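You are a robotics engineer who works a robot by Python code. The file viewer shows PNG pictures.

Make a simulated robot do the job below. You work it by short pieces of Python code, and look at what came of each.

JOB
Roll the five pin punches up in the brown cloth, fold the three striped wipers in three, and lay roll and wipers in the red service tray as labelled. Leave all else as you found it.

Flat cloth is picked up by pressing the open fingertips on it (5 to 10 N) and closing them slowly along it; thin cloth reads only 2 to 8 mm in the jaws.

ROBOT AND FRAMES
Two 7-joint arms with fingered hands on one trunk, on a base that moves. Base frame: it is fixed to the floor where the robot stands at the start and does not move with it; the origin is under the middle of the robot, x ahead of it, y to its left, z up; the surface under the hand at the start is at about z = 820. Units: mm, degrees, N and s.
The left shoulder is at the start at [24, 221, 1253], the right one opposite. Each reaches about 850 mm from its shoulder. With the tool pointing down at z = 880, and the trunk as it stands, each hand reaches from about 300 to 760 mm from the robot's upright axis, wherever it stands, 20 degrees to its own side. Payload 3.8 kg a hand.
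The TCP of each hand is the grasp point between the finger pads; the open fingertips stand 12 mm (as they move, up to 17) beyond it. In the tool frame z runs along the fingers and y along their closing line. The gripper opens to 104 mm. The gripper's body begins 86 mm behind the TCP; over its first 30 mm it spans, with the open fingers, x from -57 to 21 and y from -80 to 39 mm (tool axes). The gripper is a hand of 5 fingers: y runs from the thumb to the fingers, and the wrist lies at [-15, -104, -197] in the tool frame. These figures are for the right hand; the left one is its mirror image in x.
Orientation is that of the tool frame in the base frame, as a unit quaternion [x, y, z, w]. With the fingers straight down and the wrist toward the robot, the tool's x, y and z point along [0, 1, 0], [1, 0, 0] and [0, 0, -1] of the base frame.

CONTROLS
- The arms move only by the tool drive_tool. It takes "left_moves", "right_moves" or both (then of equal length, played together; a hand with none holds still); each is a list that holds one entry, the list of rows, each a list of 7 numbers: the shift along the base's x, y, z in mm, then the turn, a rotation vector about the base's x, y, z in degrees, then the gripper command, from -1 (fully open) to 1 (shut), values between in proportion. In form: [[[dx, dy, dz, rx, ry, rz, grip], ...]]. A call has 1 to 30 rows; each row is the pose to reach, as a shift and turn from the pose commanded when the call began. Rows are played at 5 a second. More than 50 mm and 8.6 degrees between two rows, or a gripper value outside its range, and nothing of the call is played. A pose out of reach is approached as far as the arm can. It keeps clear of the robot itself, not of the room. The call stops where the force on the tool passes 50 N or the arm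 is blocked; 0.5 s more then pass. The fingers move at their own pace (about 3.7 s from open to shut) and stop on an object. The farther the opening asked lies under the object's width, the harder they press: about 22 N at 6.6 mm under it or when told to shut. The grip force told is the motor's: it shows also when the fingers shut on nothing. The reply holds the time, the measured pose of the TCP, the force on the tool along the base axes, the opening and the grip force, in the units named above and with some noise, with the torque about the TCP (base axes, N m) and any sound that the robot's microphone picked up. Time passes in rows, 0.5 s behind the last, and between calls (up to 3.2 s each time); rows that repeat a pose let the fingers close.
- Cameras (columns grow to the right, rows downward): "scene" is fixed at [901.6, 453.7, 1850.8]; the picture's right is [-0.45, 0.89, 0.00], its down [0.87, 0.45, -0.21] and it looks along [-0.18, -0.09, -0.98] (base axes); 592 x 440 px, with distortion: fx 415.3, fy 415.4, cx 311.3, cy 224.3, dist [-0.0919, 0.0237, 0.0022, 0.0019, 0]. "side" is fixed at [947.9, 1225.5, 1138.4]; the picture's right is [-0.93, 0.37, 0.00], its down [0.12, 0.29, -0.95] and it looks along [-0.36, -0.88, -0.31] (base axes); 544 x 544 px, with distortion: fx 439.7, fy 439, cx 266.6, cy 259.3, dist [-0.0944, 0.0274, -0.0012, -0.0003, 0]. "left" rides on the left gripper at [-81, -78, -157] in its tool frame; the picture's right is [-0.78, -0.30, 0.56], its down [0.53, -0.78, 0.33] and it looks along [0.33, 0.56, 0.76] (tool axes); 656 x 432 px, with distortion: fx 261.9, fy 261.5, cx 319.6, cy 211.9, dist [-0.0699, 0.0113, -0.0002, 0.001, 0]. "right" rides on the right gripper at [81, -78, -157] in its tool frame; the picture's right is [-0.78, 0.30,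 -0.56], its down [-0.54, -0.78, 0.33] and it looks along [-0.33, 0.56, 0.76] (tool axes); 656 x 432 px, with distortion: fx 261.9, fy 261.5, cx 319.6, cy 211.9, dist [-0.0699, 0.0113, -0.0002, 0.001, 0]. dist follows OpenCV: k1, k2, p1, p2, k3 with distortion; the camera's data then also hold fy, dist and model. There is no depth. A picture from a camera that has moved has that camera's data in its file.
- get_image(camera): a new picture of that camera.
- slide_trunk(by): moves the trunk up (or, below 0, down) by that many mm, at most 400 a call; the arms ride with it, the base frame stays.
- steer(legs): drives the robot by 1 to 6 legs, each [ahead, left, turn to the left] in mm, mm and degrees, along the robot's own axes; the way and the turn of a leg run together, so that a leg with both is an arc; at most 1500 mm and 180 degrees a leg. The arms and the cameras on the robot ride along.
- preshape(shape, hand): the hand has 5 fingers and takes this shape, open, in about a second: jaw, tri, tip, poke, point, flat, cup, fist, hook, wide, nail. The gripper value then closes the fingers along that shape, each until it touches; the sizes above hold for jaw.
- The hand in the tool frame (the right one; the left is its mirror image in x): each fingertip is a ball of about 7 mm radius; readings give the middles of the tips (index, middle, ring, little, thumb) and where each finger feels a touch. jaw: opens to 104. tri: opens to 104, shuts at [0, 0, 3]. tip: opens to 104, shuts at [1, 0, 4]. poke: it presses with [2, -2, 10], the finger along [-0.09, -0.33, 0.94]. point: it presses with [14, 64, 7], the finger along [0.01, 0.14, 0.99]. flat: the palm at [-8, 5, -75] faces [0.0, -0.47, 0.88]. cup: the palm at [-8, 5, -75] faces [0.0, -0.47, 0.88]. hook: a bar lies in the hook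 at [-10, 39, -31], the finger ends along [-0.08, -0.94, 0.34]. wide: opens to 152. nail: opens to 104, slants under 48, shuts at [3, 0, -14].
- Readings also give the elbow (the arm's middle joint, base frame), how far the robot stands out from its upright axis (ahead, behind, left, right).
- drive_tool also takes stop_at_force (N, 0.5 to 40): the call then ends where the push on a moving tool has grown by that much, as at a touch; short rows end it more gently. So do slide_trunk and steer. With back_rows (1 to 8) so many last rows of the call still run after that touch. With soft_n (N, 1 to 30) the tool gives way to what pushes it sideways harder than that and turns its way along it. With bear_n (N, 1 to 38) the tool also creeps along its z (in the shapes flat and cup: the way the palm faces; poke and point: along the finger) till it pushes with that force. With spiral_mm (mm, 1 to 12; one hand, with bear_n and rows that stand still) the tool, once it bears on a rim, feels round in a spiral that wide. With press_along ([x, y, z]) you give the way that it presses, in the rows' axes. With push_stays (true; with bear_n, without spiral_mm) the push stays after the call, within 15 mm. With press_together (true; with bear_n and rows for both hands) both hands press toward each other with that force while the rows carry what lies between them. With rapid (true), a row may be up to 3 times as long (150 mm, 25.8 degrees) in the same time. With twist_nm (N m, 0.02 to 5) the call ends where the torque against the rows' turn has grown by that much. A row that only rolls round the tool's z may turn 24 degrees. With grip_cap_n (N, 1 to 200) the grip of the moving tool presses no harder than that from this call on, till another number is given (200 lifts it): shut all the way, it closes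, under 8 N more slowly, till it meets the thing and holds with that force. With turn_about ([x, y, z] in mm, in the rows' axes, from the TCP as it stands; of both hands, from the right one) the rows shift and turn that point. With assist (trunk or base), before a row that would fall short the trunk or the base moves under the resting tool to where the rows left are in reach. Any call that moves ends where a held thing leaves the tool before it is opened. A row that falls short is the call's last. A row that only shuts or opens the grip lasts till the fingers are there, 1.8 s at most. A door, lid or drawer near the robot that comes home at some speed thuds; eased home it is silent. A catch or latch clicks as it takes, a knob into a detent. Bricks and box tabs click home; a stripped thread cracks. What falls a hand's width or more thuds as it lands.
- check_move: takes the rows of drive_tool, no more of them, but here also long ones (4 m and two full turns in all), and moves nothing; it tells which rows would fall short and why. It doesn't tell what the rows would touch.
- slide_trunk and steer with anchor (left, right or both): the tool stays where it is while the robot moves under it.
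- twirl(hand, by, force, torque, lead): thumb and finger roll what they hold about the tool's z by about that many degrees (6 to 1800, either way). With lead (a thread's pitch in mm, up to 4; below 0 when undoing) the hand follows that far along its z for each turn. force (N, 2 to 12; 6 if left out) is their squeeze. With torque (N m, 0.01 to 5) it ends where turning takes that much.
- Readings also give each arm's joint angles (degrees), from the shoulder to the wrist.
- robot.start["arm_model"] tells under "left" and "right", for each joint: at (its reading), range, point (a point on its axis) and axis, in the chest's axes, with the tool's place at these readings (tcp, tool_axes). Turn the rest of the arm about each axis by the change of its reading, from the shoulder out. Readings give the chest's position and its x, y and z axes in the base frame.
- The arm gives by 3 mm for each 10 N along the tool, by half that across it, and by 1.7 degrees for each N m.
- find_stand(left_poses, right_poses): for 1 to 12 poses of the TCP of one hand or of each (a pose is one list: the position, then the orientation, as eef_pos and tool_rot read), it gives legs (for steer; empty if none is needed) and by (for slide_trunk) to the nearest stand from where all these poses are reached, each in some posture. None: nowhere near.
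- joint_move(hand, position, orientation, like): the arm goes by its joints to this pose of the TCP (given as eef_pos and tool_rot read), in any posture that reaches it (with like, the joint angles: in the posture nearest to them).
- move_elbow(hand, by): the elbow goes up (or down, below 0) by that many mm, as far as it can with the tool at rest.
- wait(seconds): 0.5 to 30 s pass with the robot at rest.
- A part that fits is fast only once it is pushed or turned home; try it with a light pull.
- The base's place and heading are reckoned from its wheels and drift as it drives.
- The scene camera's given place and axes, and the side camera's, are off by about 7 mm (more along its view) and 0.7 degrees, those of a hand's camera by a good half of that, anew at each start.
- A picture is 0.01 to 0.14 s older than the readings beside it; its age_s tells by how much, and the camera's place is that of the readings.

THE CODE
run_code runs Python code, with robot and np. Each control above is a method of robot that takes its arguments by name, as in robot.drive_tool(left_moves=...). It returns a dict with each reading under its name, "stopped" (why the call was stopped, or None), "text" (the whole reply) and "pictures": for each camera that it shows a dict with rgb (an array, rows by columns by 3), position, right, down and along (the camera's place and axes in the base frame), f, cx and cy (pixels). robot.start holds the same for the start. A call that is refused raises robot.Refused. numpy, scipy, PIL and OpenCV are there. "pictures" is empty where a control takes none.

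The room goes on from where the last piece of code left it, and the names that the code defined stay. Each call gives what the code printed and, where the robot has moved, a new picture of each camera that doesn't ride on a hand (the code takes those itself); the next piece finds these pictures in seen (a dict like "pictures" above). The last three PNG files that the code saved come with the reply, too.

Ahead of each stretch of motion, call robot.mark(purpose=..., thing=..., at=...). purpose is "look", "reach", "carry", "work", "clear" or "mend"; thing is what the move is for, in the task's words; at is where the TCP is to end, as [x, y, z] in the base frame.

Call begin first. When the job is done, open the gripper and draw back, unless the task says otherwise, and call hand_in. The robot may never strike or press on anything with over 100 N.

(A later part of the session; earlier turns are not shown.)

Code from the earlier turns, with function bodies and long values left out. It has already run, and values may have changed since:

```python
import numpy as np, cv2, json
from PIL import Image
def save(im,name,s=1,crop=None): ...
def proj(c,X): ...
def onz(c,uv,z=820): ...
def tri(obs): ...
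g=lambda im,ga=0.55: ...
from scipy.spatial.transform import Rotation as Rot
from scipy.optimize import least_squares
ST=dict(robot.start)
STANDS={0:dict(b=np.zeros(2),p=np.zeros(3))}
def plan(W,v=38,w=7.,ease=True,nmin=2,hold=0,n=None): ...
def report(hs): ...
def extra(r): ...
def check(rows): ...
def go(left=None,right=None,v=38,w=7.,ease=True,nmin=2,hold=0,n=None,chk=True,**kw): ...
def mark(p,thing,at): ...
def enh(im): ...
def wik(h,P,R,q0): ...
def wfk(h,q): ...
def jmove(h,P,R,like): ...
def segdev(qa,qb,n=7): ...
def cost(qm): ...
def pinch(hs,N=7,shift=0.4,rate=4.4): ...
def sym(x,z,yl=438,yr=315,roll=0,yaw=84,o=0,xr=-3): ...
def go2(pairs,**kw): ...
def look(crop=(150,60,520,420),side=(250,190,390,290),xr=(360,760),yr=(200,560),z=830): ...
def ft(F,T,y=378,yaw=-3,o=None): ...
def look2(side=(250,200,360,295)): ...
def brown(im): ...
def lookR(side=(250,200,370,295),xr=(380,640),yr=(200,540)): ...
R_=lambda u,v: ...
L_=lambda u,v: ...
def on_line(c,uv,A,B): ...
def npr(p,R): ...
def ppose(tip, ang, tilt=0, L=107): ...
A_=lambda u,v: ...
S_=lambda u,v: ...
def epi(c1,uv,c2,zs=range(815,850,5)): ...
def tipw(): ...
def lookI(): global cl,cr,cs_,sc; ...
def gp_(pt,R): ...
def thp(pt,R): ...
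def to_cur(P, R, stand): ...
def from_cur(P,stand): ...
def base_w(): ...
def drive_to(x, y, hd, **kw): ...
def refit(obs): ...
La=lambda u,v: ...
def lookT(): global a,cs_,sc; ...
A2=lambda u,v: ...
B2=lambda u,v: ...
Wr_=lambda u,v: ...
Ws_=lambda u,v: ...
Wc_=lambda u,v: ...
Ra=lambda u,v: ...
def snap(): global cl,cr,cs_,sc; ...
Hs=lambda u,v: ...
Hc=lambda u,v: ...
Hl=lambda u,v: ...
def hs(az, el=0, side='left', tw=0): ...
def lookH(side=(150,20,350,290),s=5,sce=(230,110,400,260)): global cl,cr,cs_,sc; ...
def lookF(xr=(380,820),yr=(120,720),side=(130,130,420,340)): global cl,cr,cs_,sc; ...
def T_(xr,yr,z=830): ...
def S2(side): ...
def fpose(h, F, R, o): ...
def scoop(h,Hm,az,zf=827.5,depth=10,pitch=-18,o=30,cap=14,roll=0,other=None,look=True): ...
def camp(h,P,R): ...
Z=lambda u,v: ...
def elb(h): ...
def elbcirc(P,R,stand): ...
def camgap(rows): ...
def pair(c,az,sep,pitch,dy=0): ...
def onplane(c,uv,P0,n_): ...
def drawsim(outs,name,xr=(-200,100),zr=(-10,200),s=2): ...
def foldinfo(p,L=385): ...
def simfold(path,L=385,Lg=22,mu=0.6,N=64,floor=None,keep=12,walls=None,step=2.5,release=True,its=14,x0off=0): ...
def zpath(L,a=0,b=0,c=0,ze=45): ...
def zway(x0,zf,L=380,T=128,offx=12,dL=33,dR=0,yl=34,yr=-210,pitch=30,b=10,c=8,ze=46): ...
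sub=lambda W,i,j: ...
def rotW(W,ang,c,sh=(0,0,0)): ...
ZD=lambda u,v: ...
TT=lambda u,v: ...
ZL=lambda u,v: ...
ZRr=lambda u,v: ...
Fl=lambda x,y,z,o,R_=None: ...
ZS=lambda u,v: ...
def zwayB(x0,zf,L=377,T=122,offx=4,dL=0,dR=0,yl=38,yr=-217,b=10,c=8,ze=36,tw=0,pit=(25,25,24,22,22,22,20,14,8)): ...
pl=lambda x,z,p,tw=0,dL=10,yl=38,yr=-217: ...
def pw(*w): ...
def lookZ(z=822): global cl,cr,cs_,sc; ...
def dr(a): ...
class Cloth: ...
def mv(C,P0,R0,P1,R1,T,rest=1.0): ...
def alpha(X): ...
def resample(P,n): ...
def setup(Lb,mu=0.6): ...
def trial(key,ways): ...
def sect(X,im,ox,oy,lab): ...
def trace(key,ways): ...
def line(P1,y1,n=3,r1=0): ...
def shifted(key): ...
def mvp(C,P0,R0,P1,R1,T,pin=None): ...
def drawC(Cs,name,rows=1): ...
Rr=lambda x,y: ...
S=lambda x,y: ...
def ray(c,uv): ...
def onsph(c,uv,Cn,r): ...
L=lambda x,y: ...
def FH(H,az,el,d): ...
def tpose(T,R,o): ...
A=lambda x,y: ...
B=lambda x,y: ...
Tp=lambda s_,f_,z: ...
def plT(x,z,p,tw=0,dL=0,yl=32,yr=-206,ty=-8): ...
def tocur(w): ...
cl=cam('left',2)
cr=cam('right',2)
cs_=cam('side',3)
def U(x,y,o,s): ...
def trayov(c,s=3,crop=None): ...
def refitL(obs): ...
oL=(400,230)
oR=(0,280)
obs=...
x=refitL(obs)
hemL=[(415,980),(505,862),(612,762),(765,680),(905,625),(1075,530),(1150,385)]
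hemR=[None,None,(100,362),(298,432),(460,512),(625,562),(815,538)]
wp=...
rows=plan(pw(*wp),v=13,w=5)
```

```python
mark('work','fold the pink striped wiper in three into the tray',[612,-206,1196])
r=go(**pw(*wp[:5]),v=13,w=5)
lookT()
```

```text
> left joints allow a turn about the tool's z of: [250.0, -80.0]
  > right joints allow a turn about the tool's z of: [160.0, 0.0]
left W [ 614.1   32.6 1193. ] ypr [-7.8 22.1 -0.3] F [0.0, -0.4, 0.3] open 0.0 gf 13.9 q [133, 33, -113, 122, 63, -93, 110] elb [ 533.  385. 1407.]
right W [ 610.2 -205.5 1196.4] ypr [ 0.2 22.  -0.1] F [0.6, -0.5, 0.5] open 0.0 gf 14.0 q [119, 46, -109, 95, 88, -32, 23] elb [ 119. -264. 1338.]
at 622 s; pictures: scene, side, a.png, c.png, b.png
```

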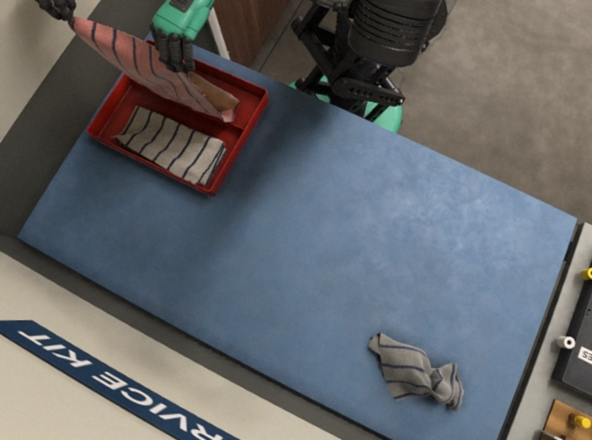

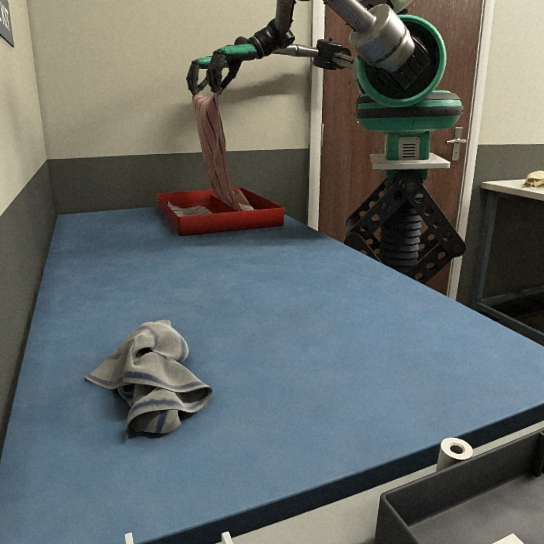

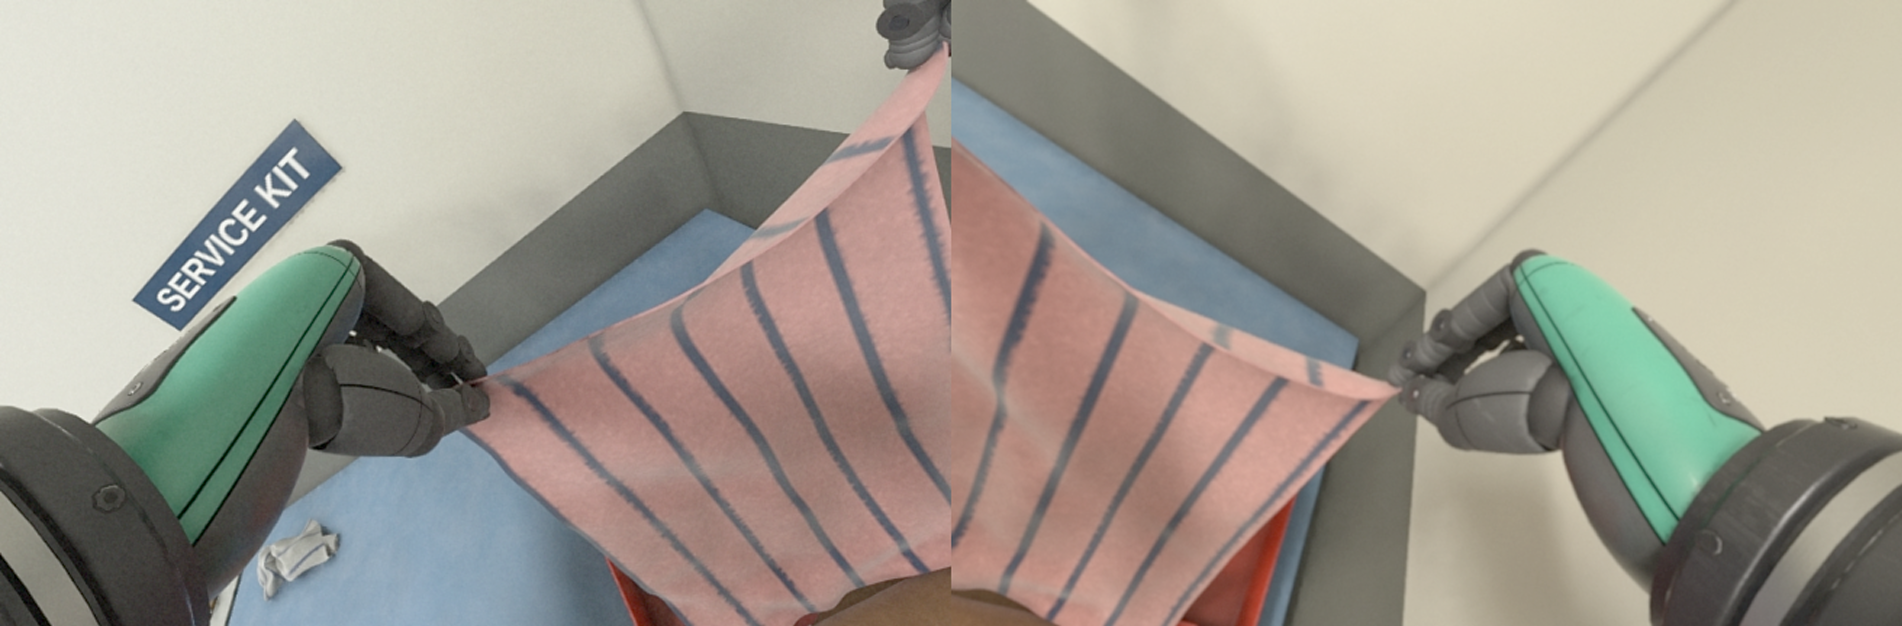

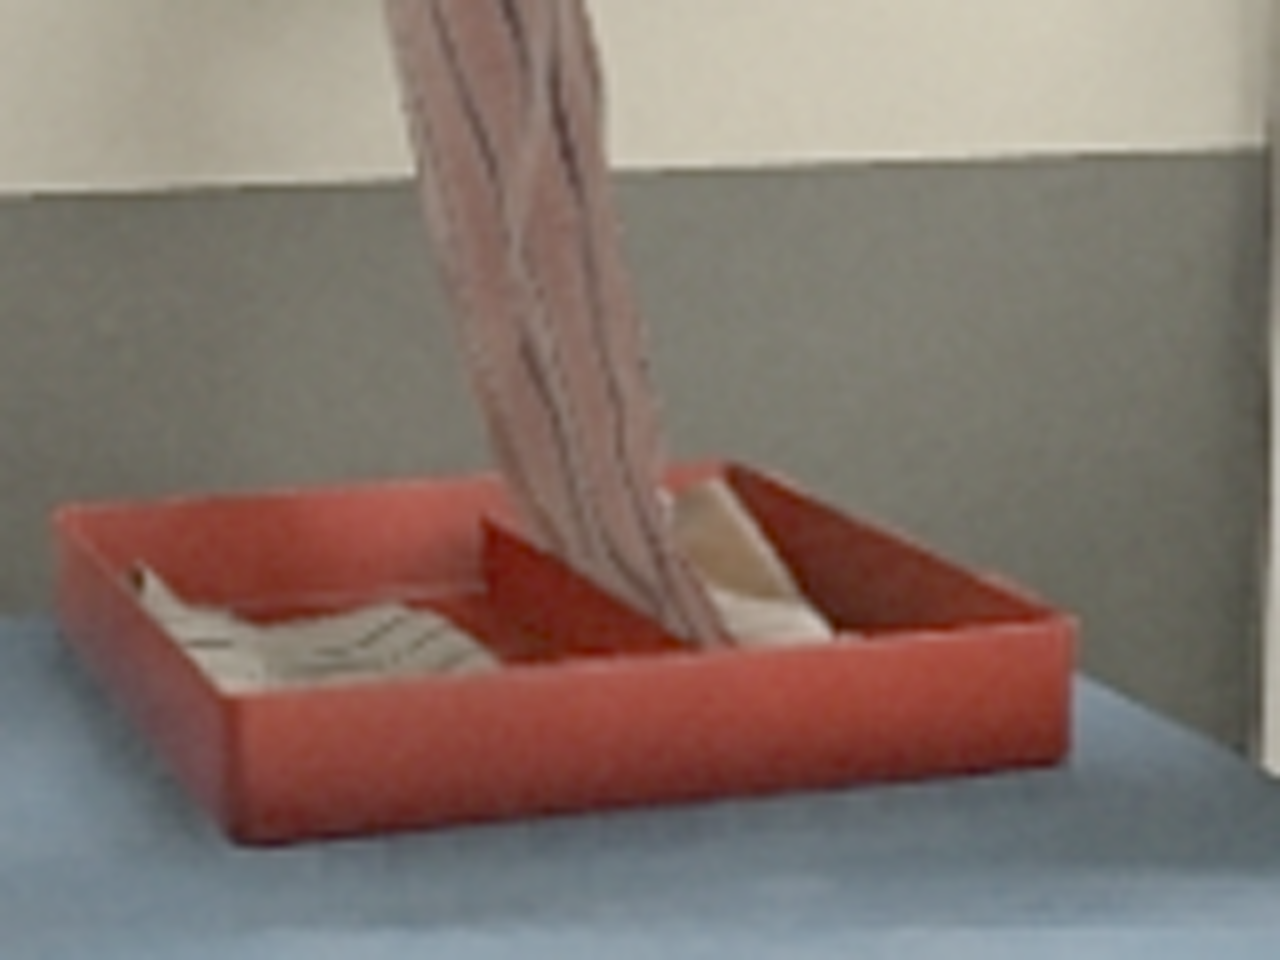

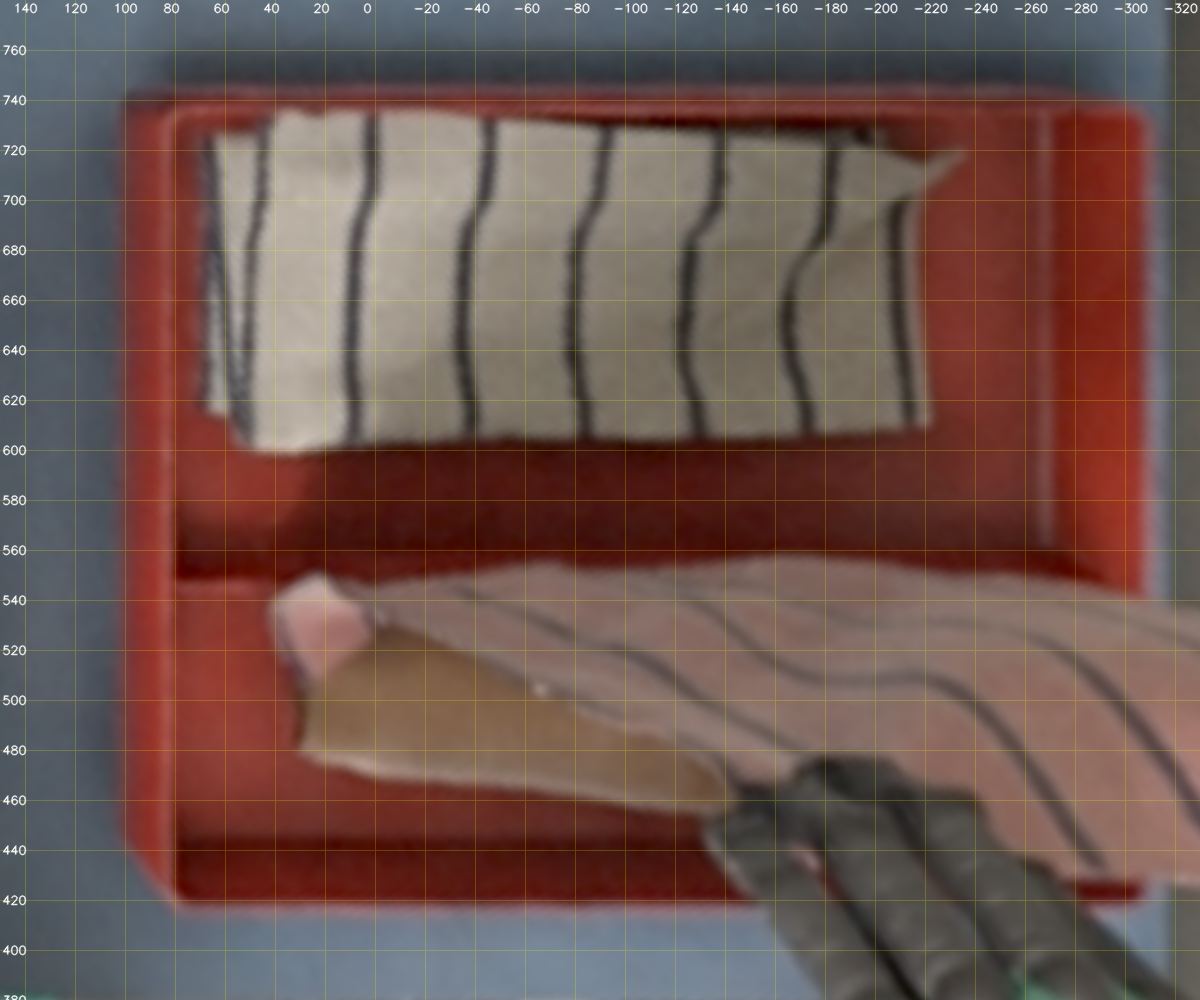

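```python
mark('work','fold the pink striped wiper in three into the tray',[684,-206,1155])
r=go(**pw(plT(652,1185,20,dL=3),plT(684,1155,17,dL=3)),v=11,w=5)
lookT()
```

```text
> left joints allow a turn about the tool's z of: [230.0, -100.0]
  > right joints allow a turn about the tool's z of: [110.0, -50.0]
left W [ 684.6   32.4 1152.1] ypr [-8.1 16.9  0.4] F [-0.1, -0.5, 0.2] open 0.0 gf 14.2 q [127, 37, -117, 112, 59, -83, 102] elb [ 549.  396. 1379.]
right W [ 684.3 -206.7 1154.9] ypr [-0.  17.1 -0.1] F [0.4, -0.6, 0.5] open 0.0 gf 13.7 q [110, 30, -107, 72, 97, -34, 12] elb [ 203. -232. 1321.]
at 625 s; pictures: scene, side, a.png, c.png, b.png
```

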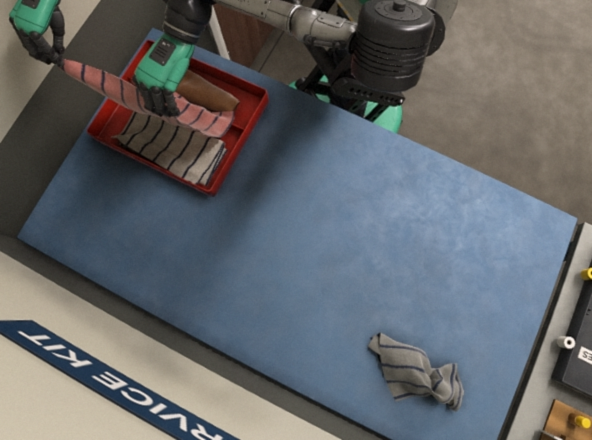

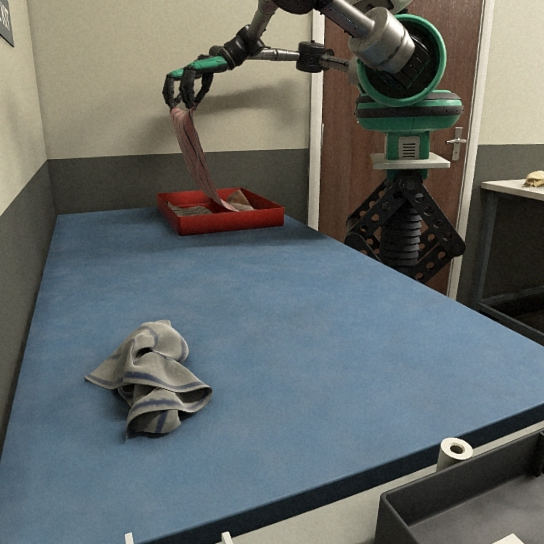

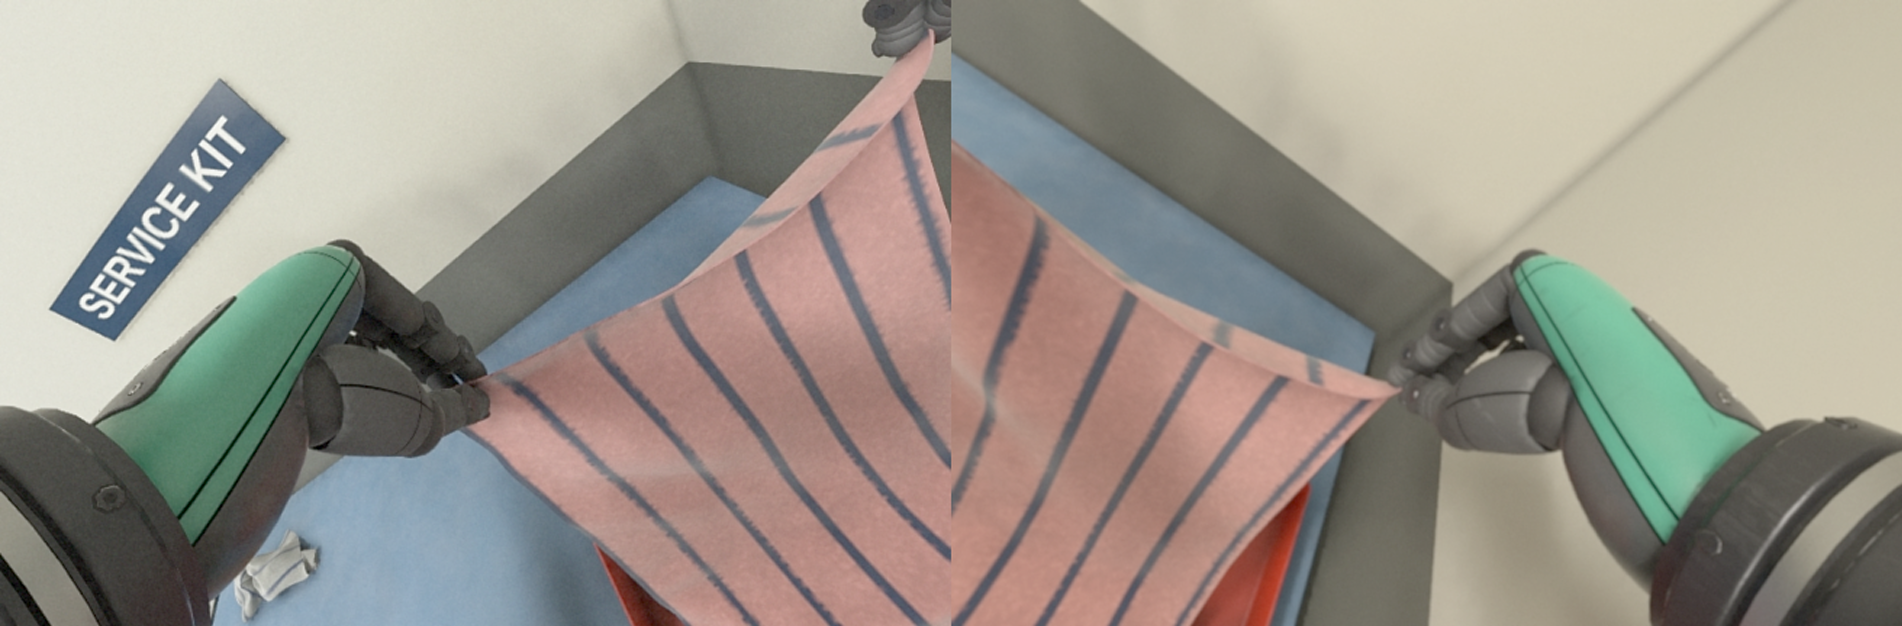

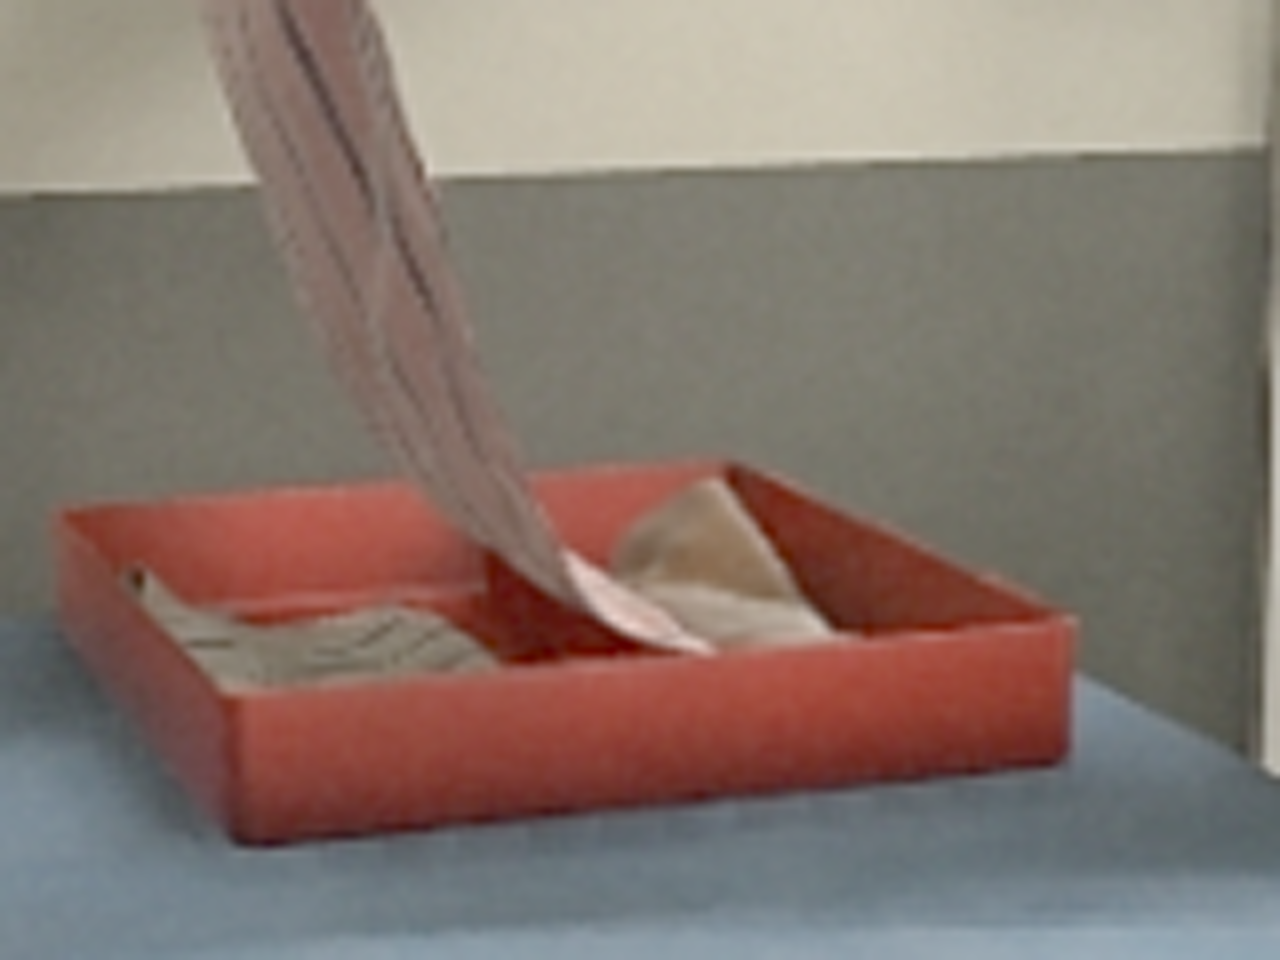

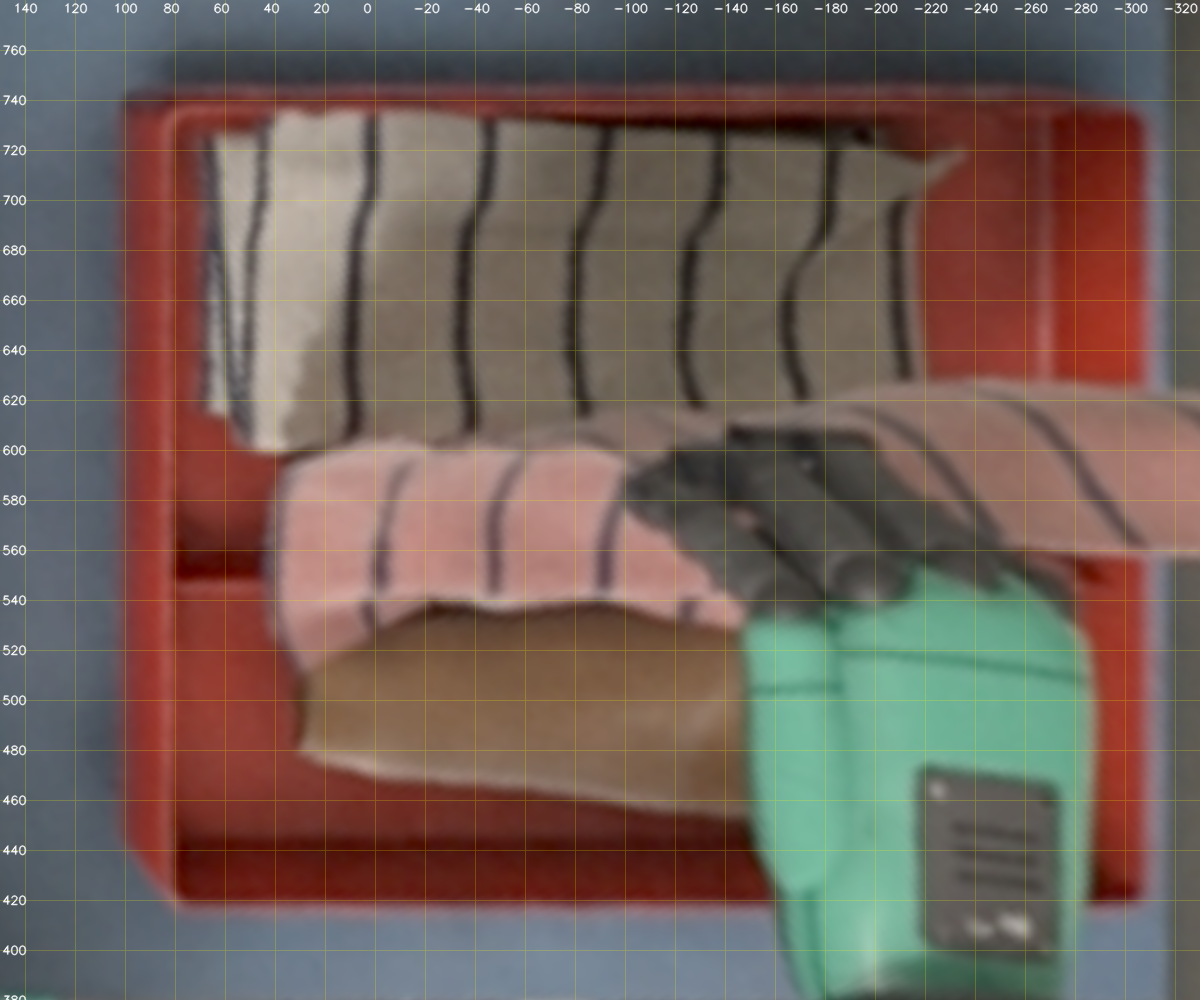

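```python
mark('work','fold the pink striped wiper in three into the tray',[720,-206,1140])
r=go(**pw(plT(720,1140,17,dL=1)),v=9,w=5)
lookT()
```

```text
> left joints allow a turn about the tool's z of: [220.0, -110.0]
  > right joints allow a turn about the tool's z of: [90.0, -40.0]
left W [ 720.    31.8 1139. ] ypr [-8.2 17.1  0.1] F [0.1, -0.3, 0.3] open 0.0 gf 13.8 q [126, 37, -120, 107, 57, -78, 99] elb [ 553.  396. 1370.]
right W [ 719.3 -205.6 1139.8] ypr [ 0.1 17.1 -0.2] F [0.5, -0.7, 0.6] open 0.0 gf 13.8 q [106, 22, -105, 61, 101, -33, 6] elb [ 238. -211. 1306.]
at 628 s; pictures: scene, side, a.png, c.png, b.png
```

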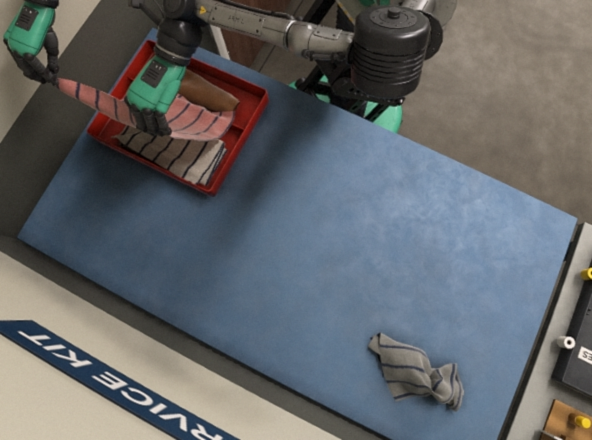

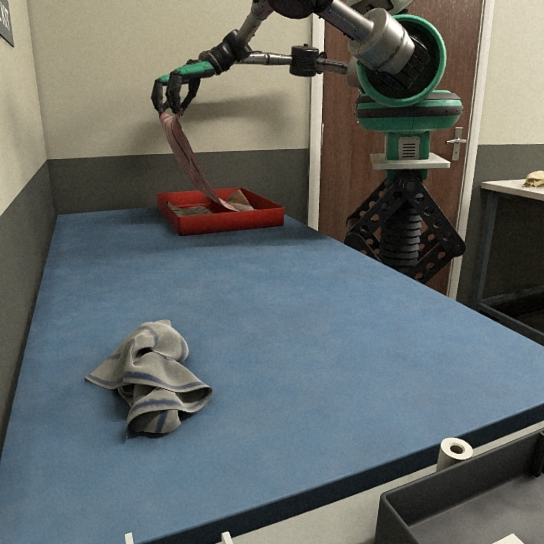

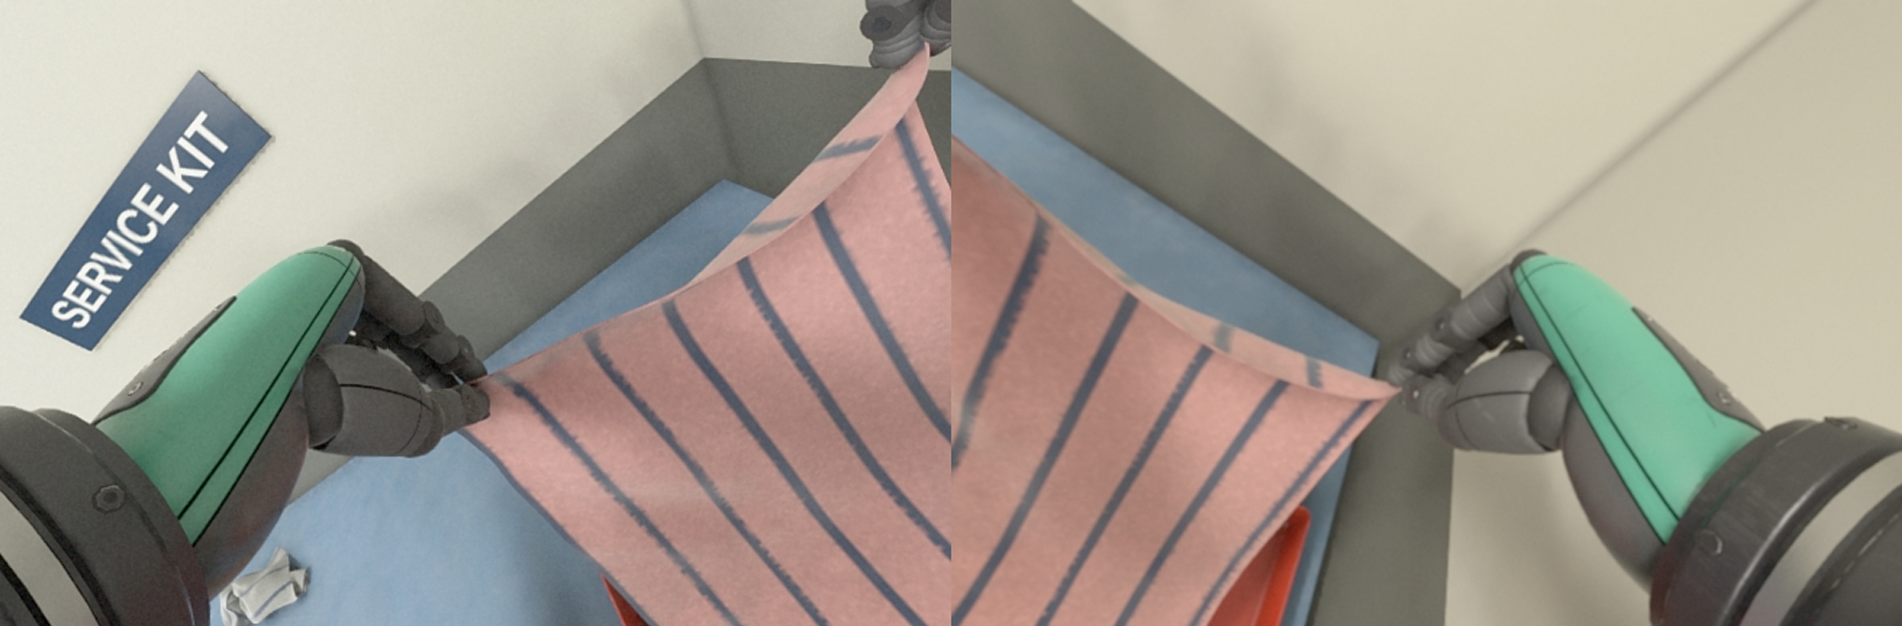

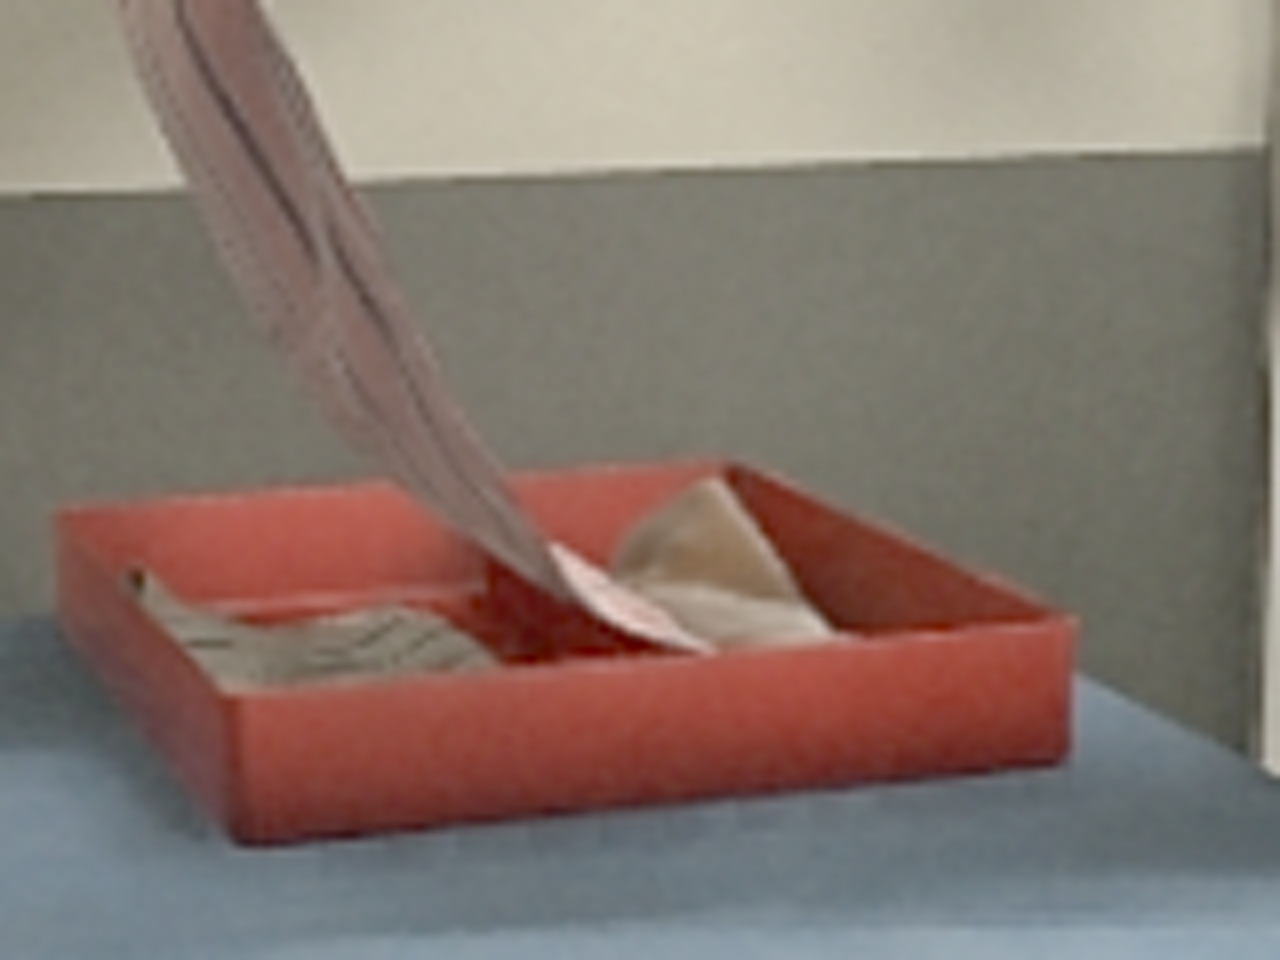

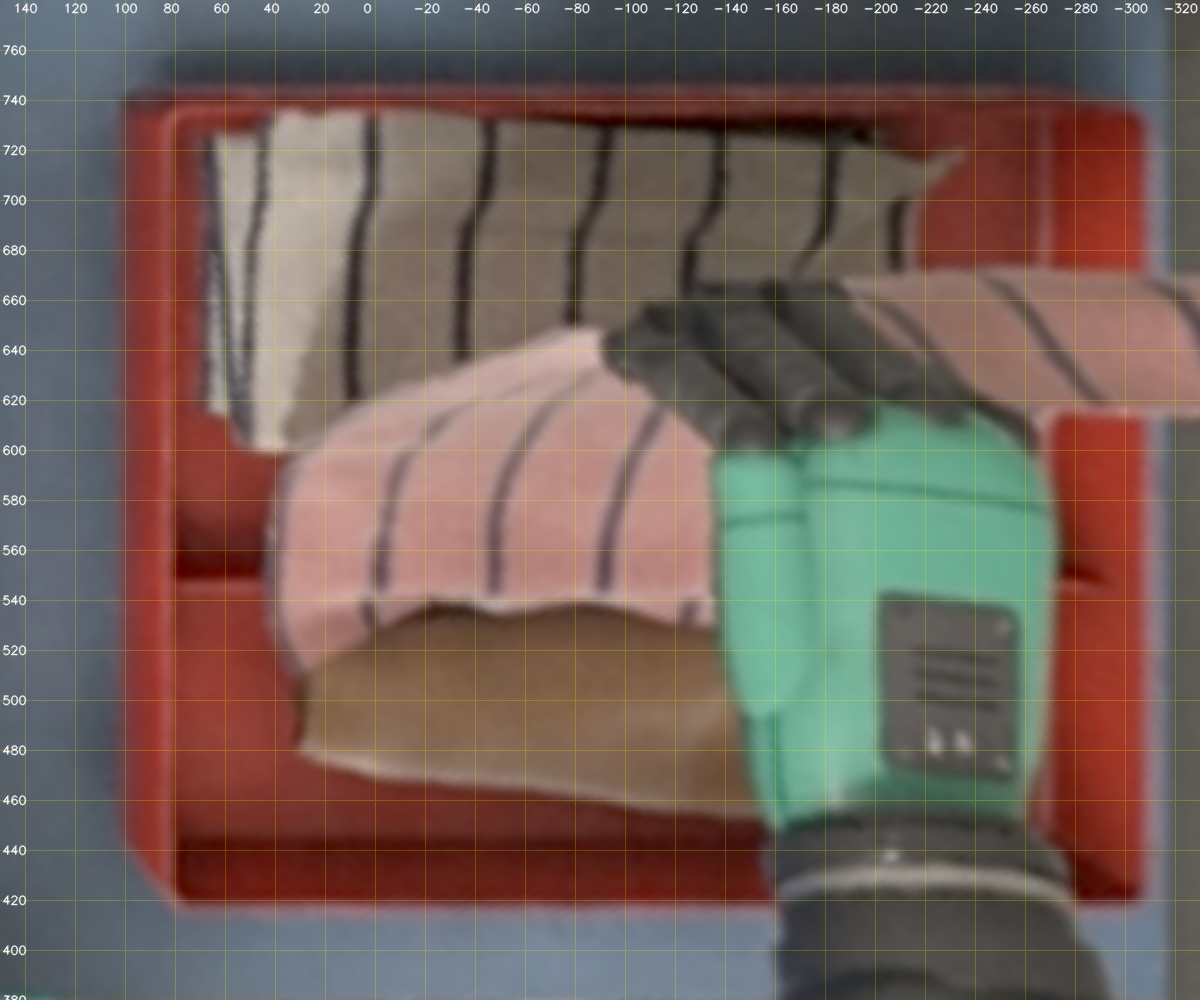

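```python
for x,z,p in [(760,1095,22),(770,1090,28),(785,1085,32),(795,1075,35)]:
    rows=plan(pw(plT(x,z,p)),v=9,w=4)
    print(x,z,p,check(rows))
print(np.round(ST['right_joint angles']))
```

```text
760 1095 22 every row is in reach
770 1090 28 every row is in reach
785 1085 32 every row is in reach
795 1075 35 every row is in reach
[ 106.   22. -105.   61.  101.  -33.    6.]
at 628 s; pictures: scene, side
```

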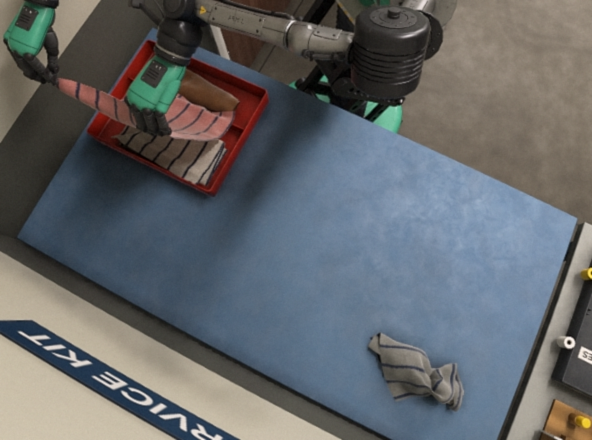

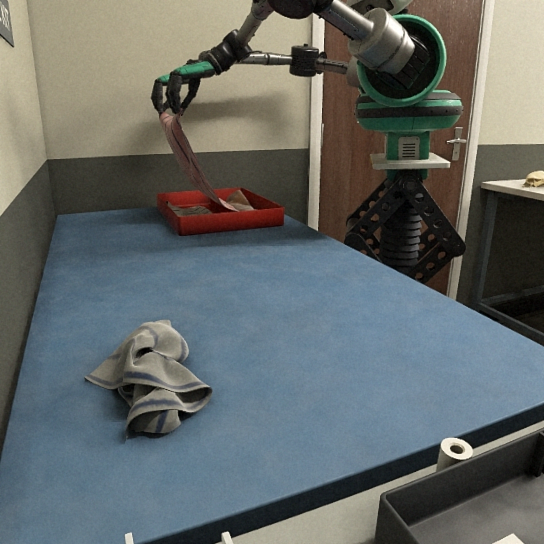

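```python
mark('work','fold the pink striped wiper in three into the tray',[797,-206,1075])
r=go(**pw(plT(762,1108,26),plT(797,1075,34)),v=10,w=4)
lookT()
```

```text
> left joints allow a turn about the tool's z of: [70.0, -110.0]
  > right joints allow a turn about the tool's z of: [0.0, 0.0]
left W [ 796.4   32.  1075. ] ypr [-8.  33.9 -0.3] F [0.0, -0.6, 1.0] open 0.0 gf 14.0 q [112, 36, -124, 101, 26, -76, 112] elb [ 572.  381. 1313.]
right W [ 796.6 -206.2 1074.5] ypr [-0.4 33.8  0.4] F [0.3, -0.4, 0.8] open 0.0 gf 13.3 q [87, 11, -93, 41, 103, -13, -14] elb [ 281. -171. 1219.]
at 631 s; pictures: scene, side, a.png, c.png, b.png
```

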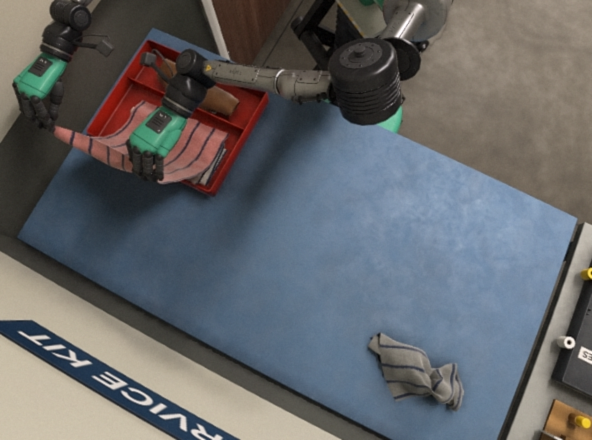

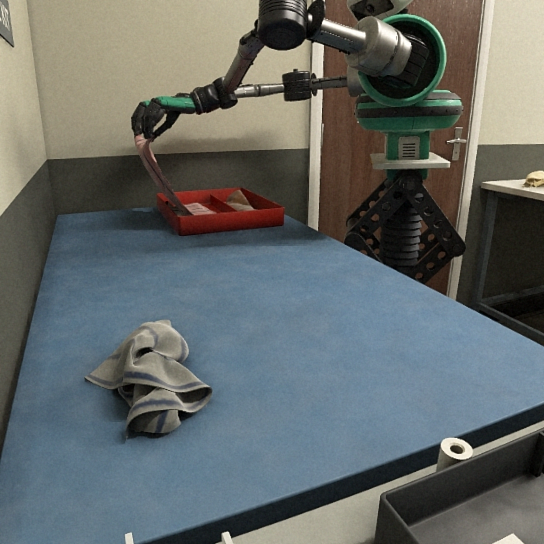

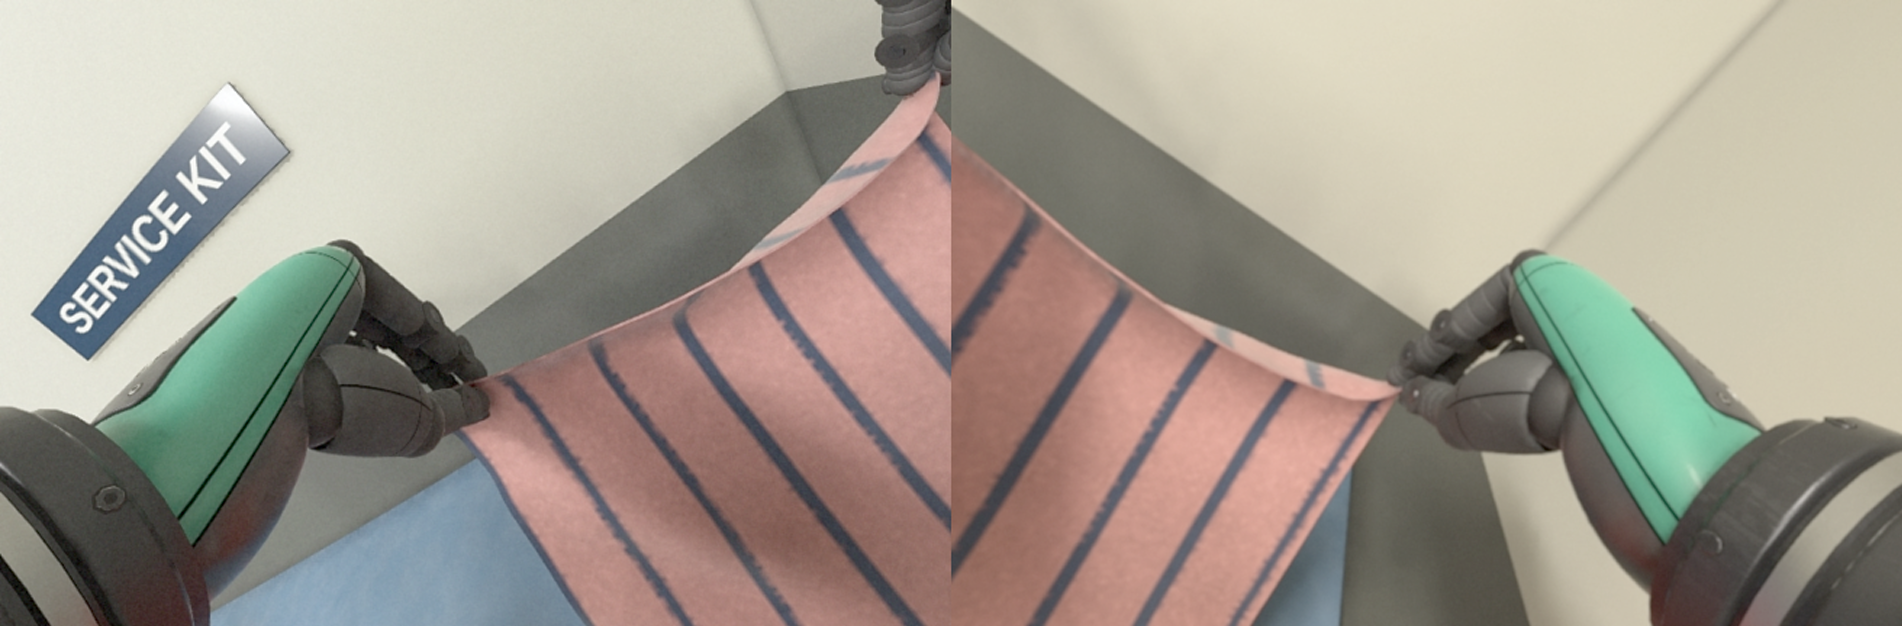

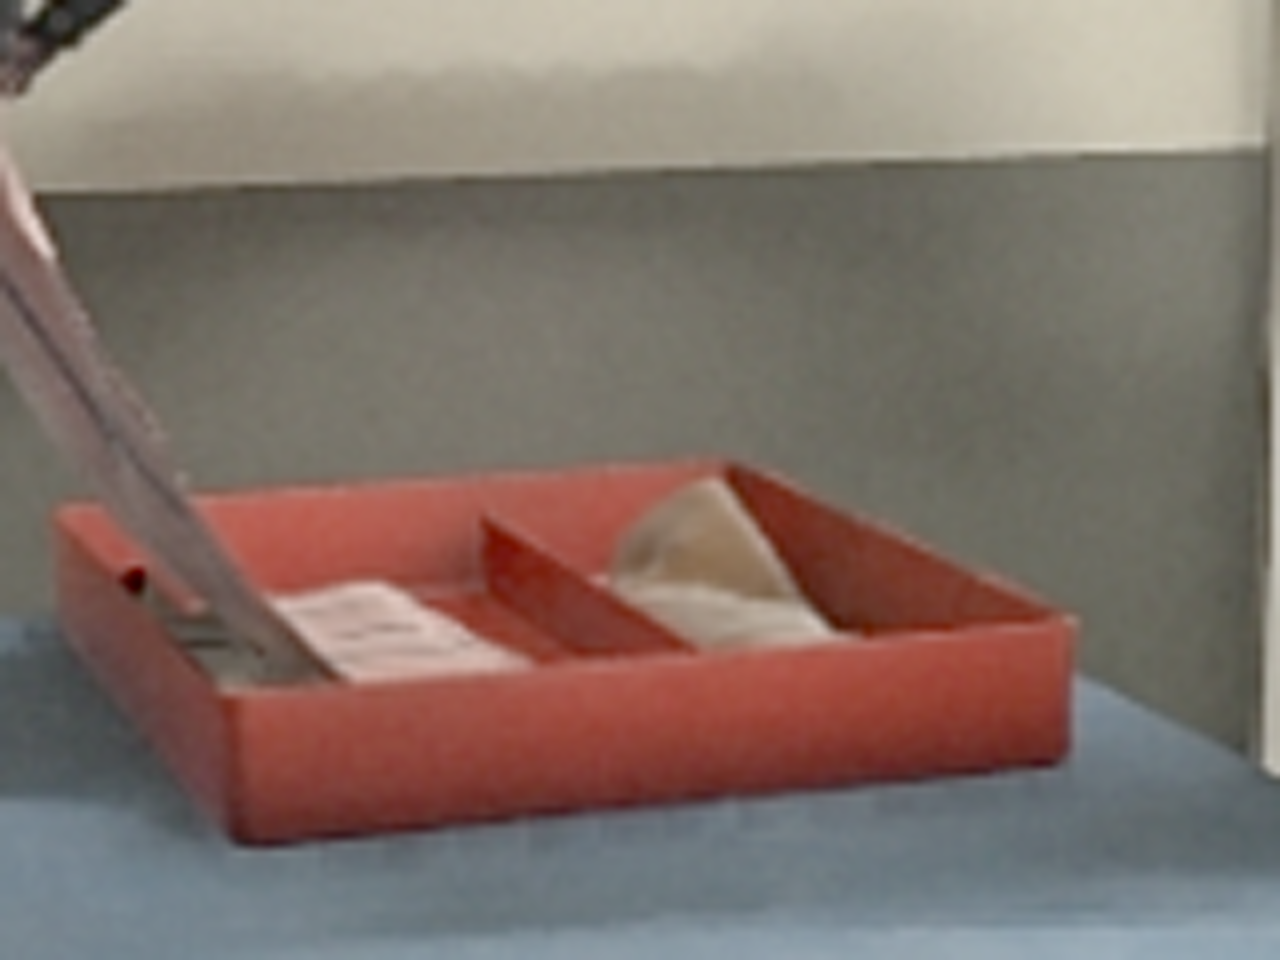

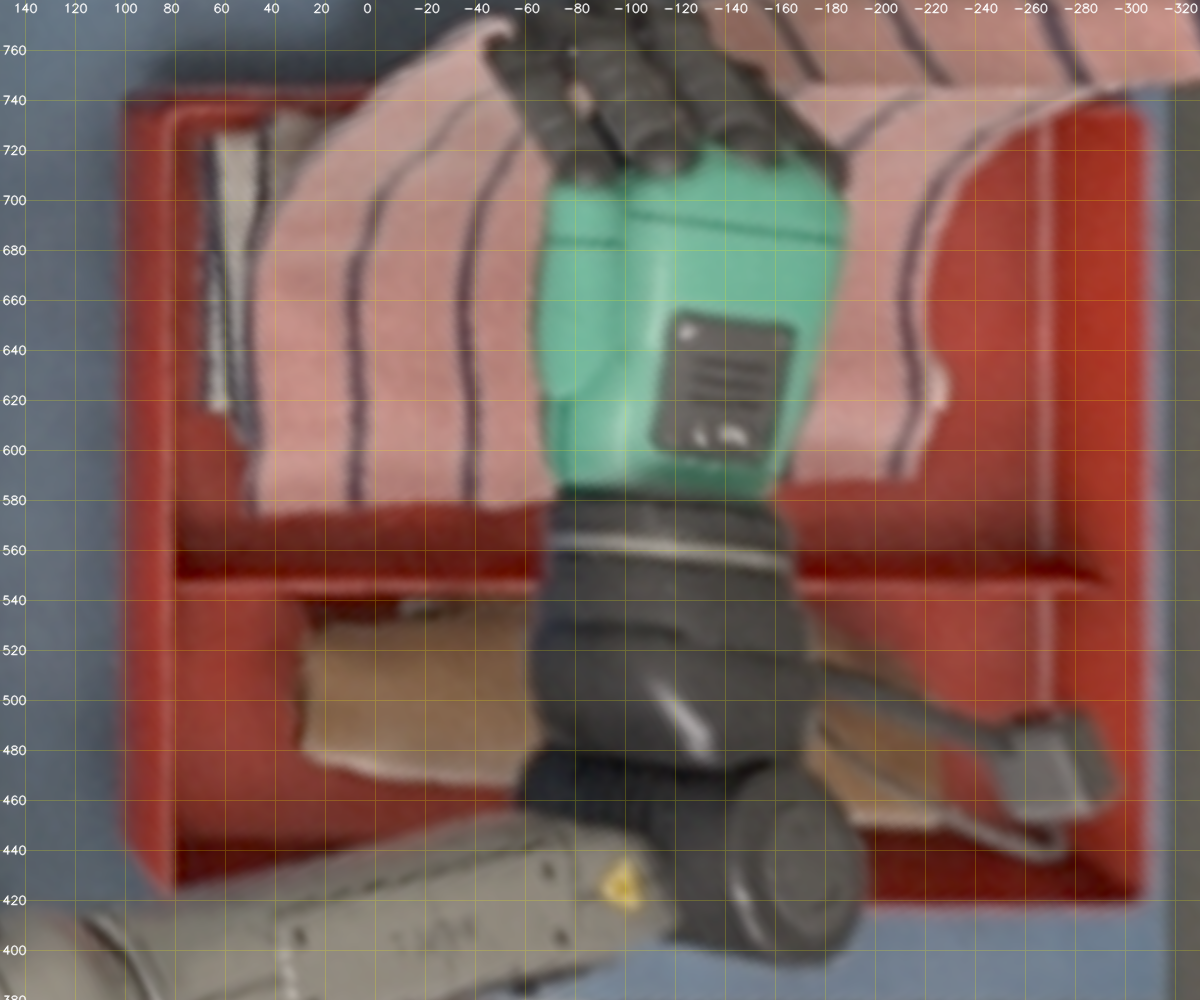

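```python
wp=[plT(742,1092,26,tw=-2),plT(694,1096,19,tw=-3),plT(661,1066,15,tw=-3),plT(626,1030,12,tw=-3),plT(596,1000,10,tw=-3)]
rows=plan(pw(*wp),v=12,w=4)
print(len(rows['left']),check(rows)); print(camgap(rows))
```

```text
22 every row is in reach
(array([99., 99., 98., 98., 97., 97., 97., 96., 96., 95., 95., 95., 94., 94., 94., 94., 94., 93., 93., 93., 93., 93.]), array([238., 238., 238., 238., 238., 238., 238., 238., 238., 238., 238., 238., 238., 238., 238., 238., 238., 238., 238., 238., 238., 238.]))
at 631 s; pictures: scene, side
```

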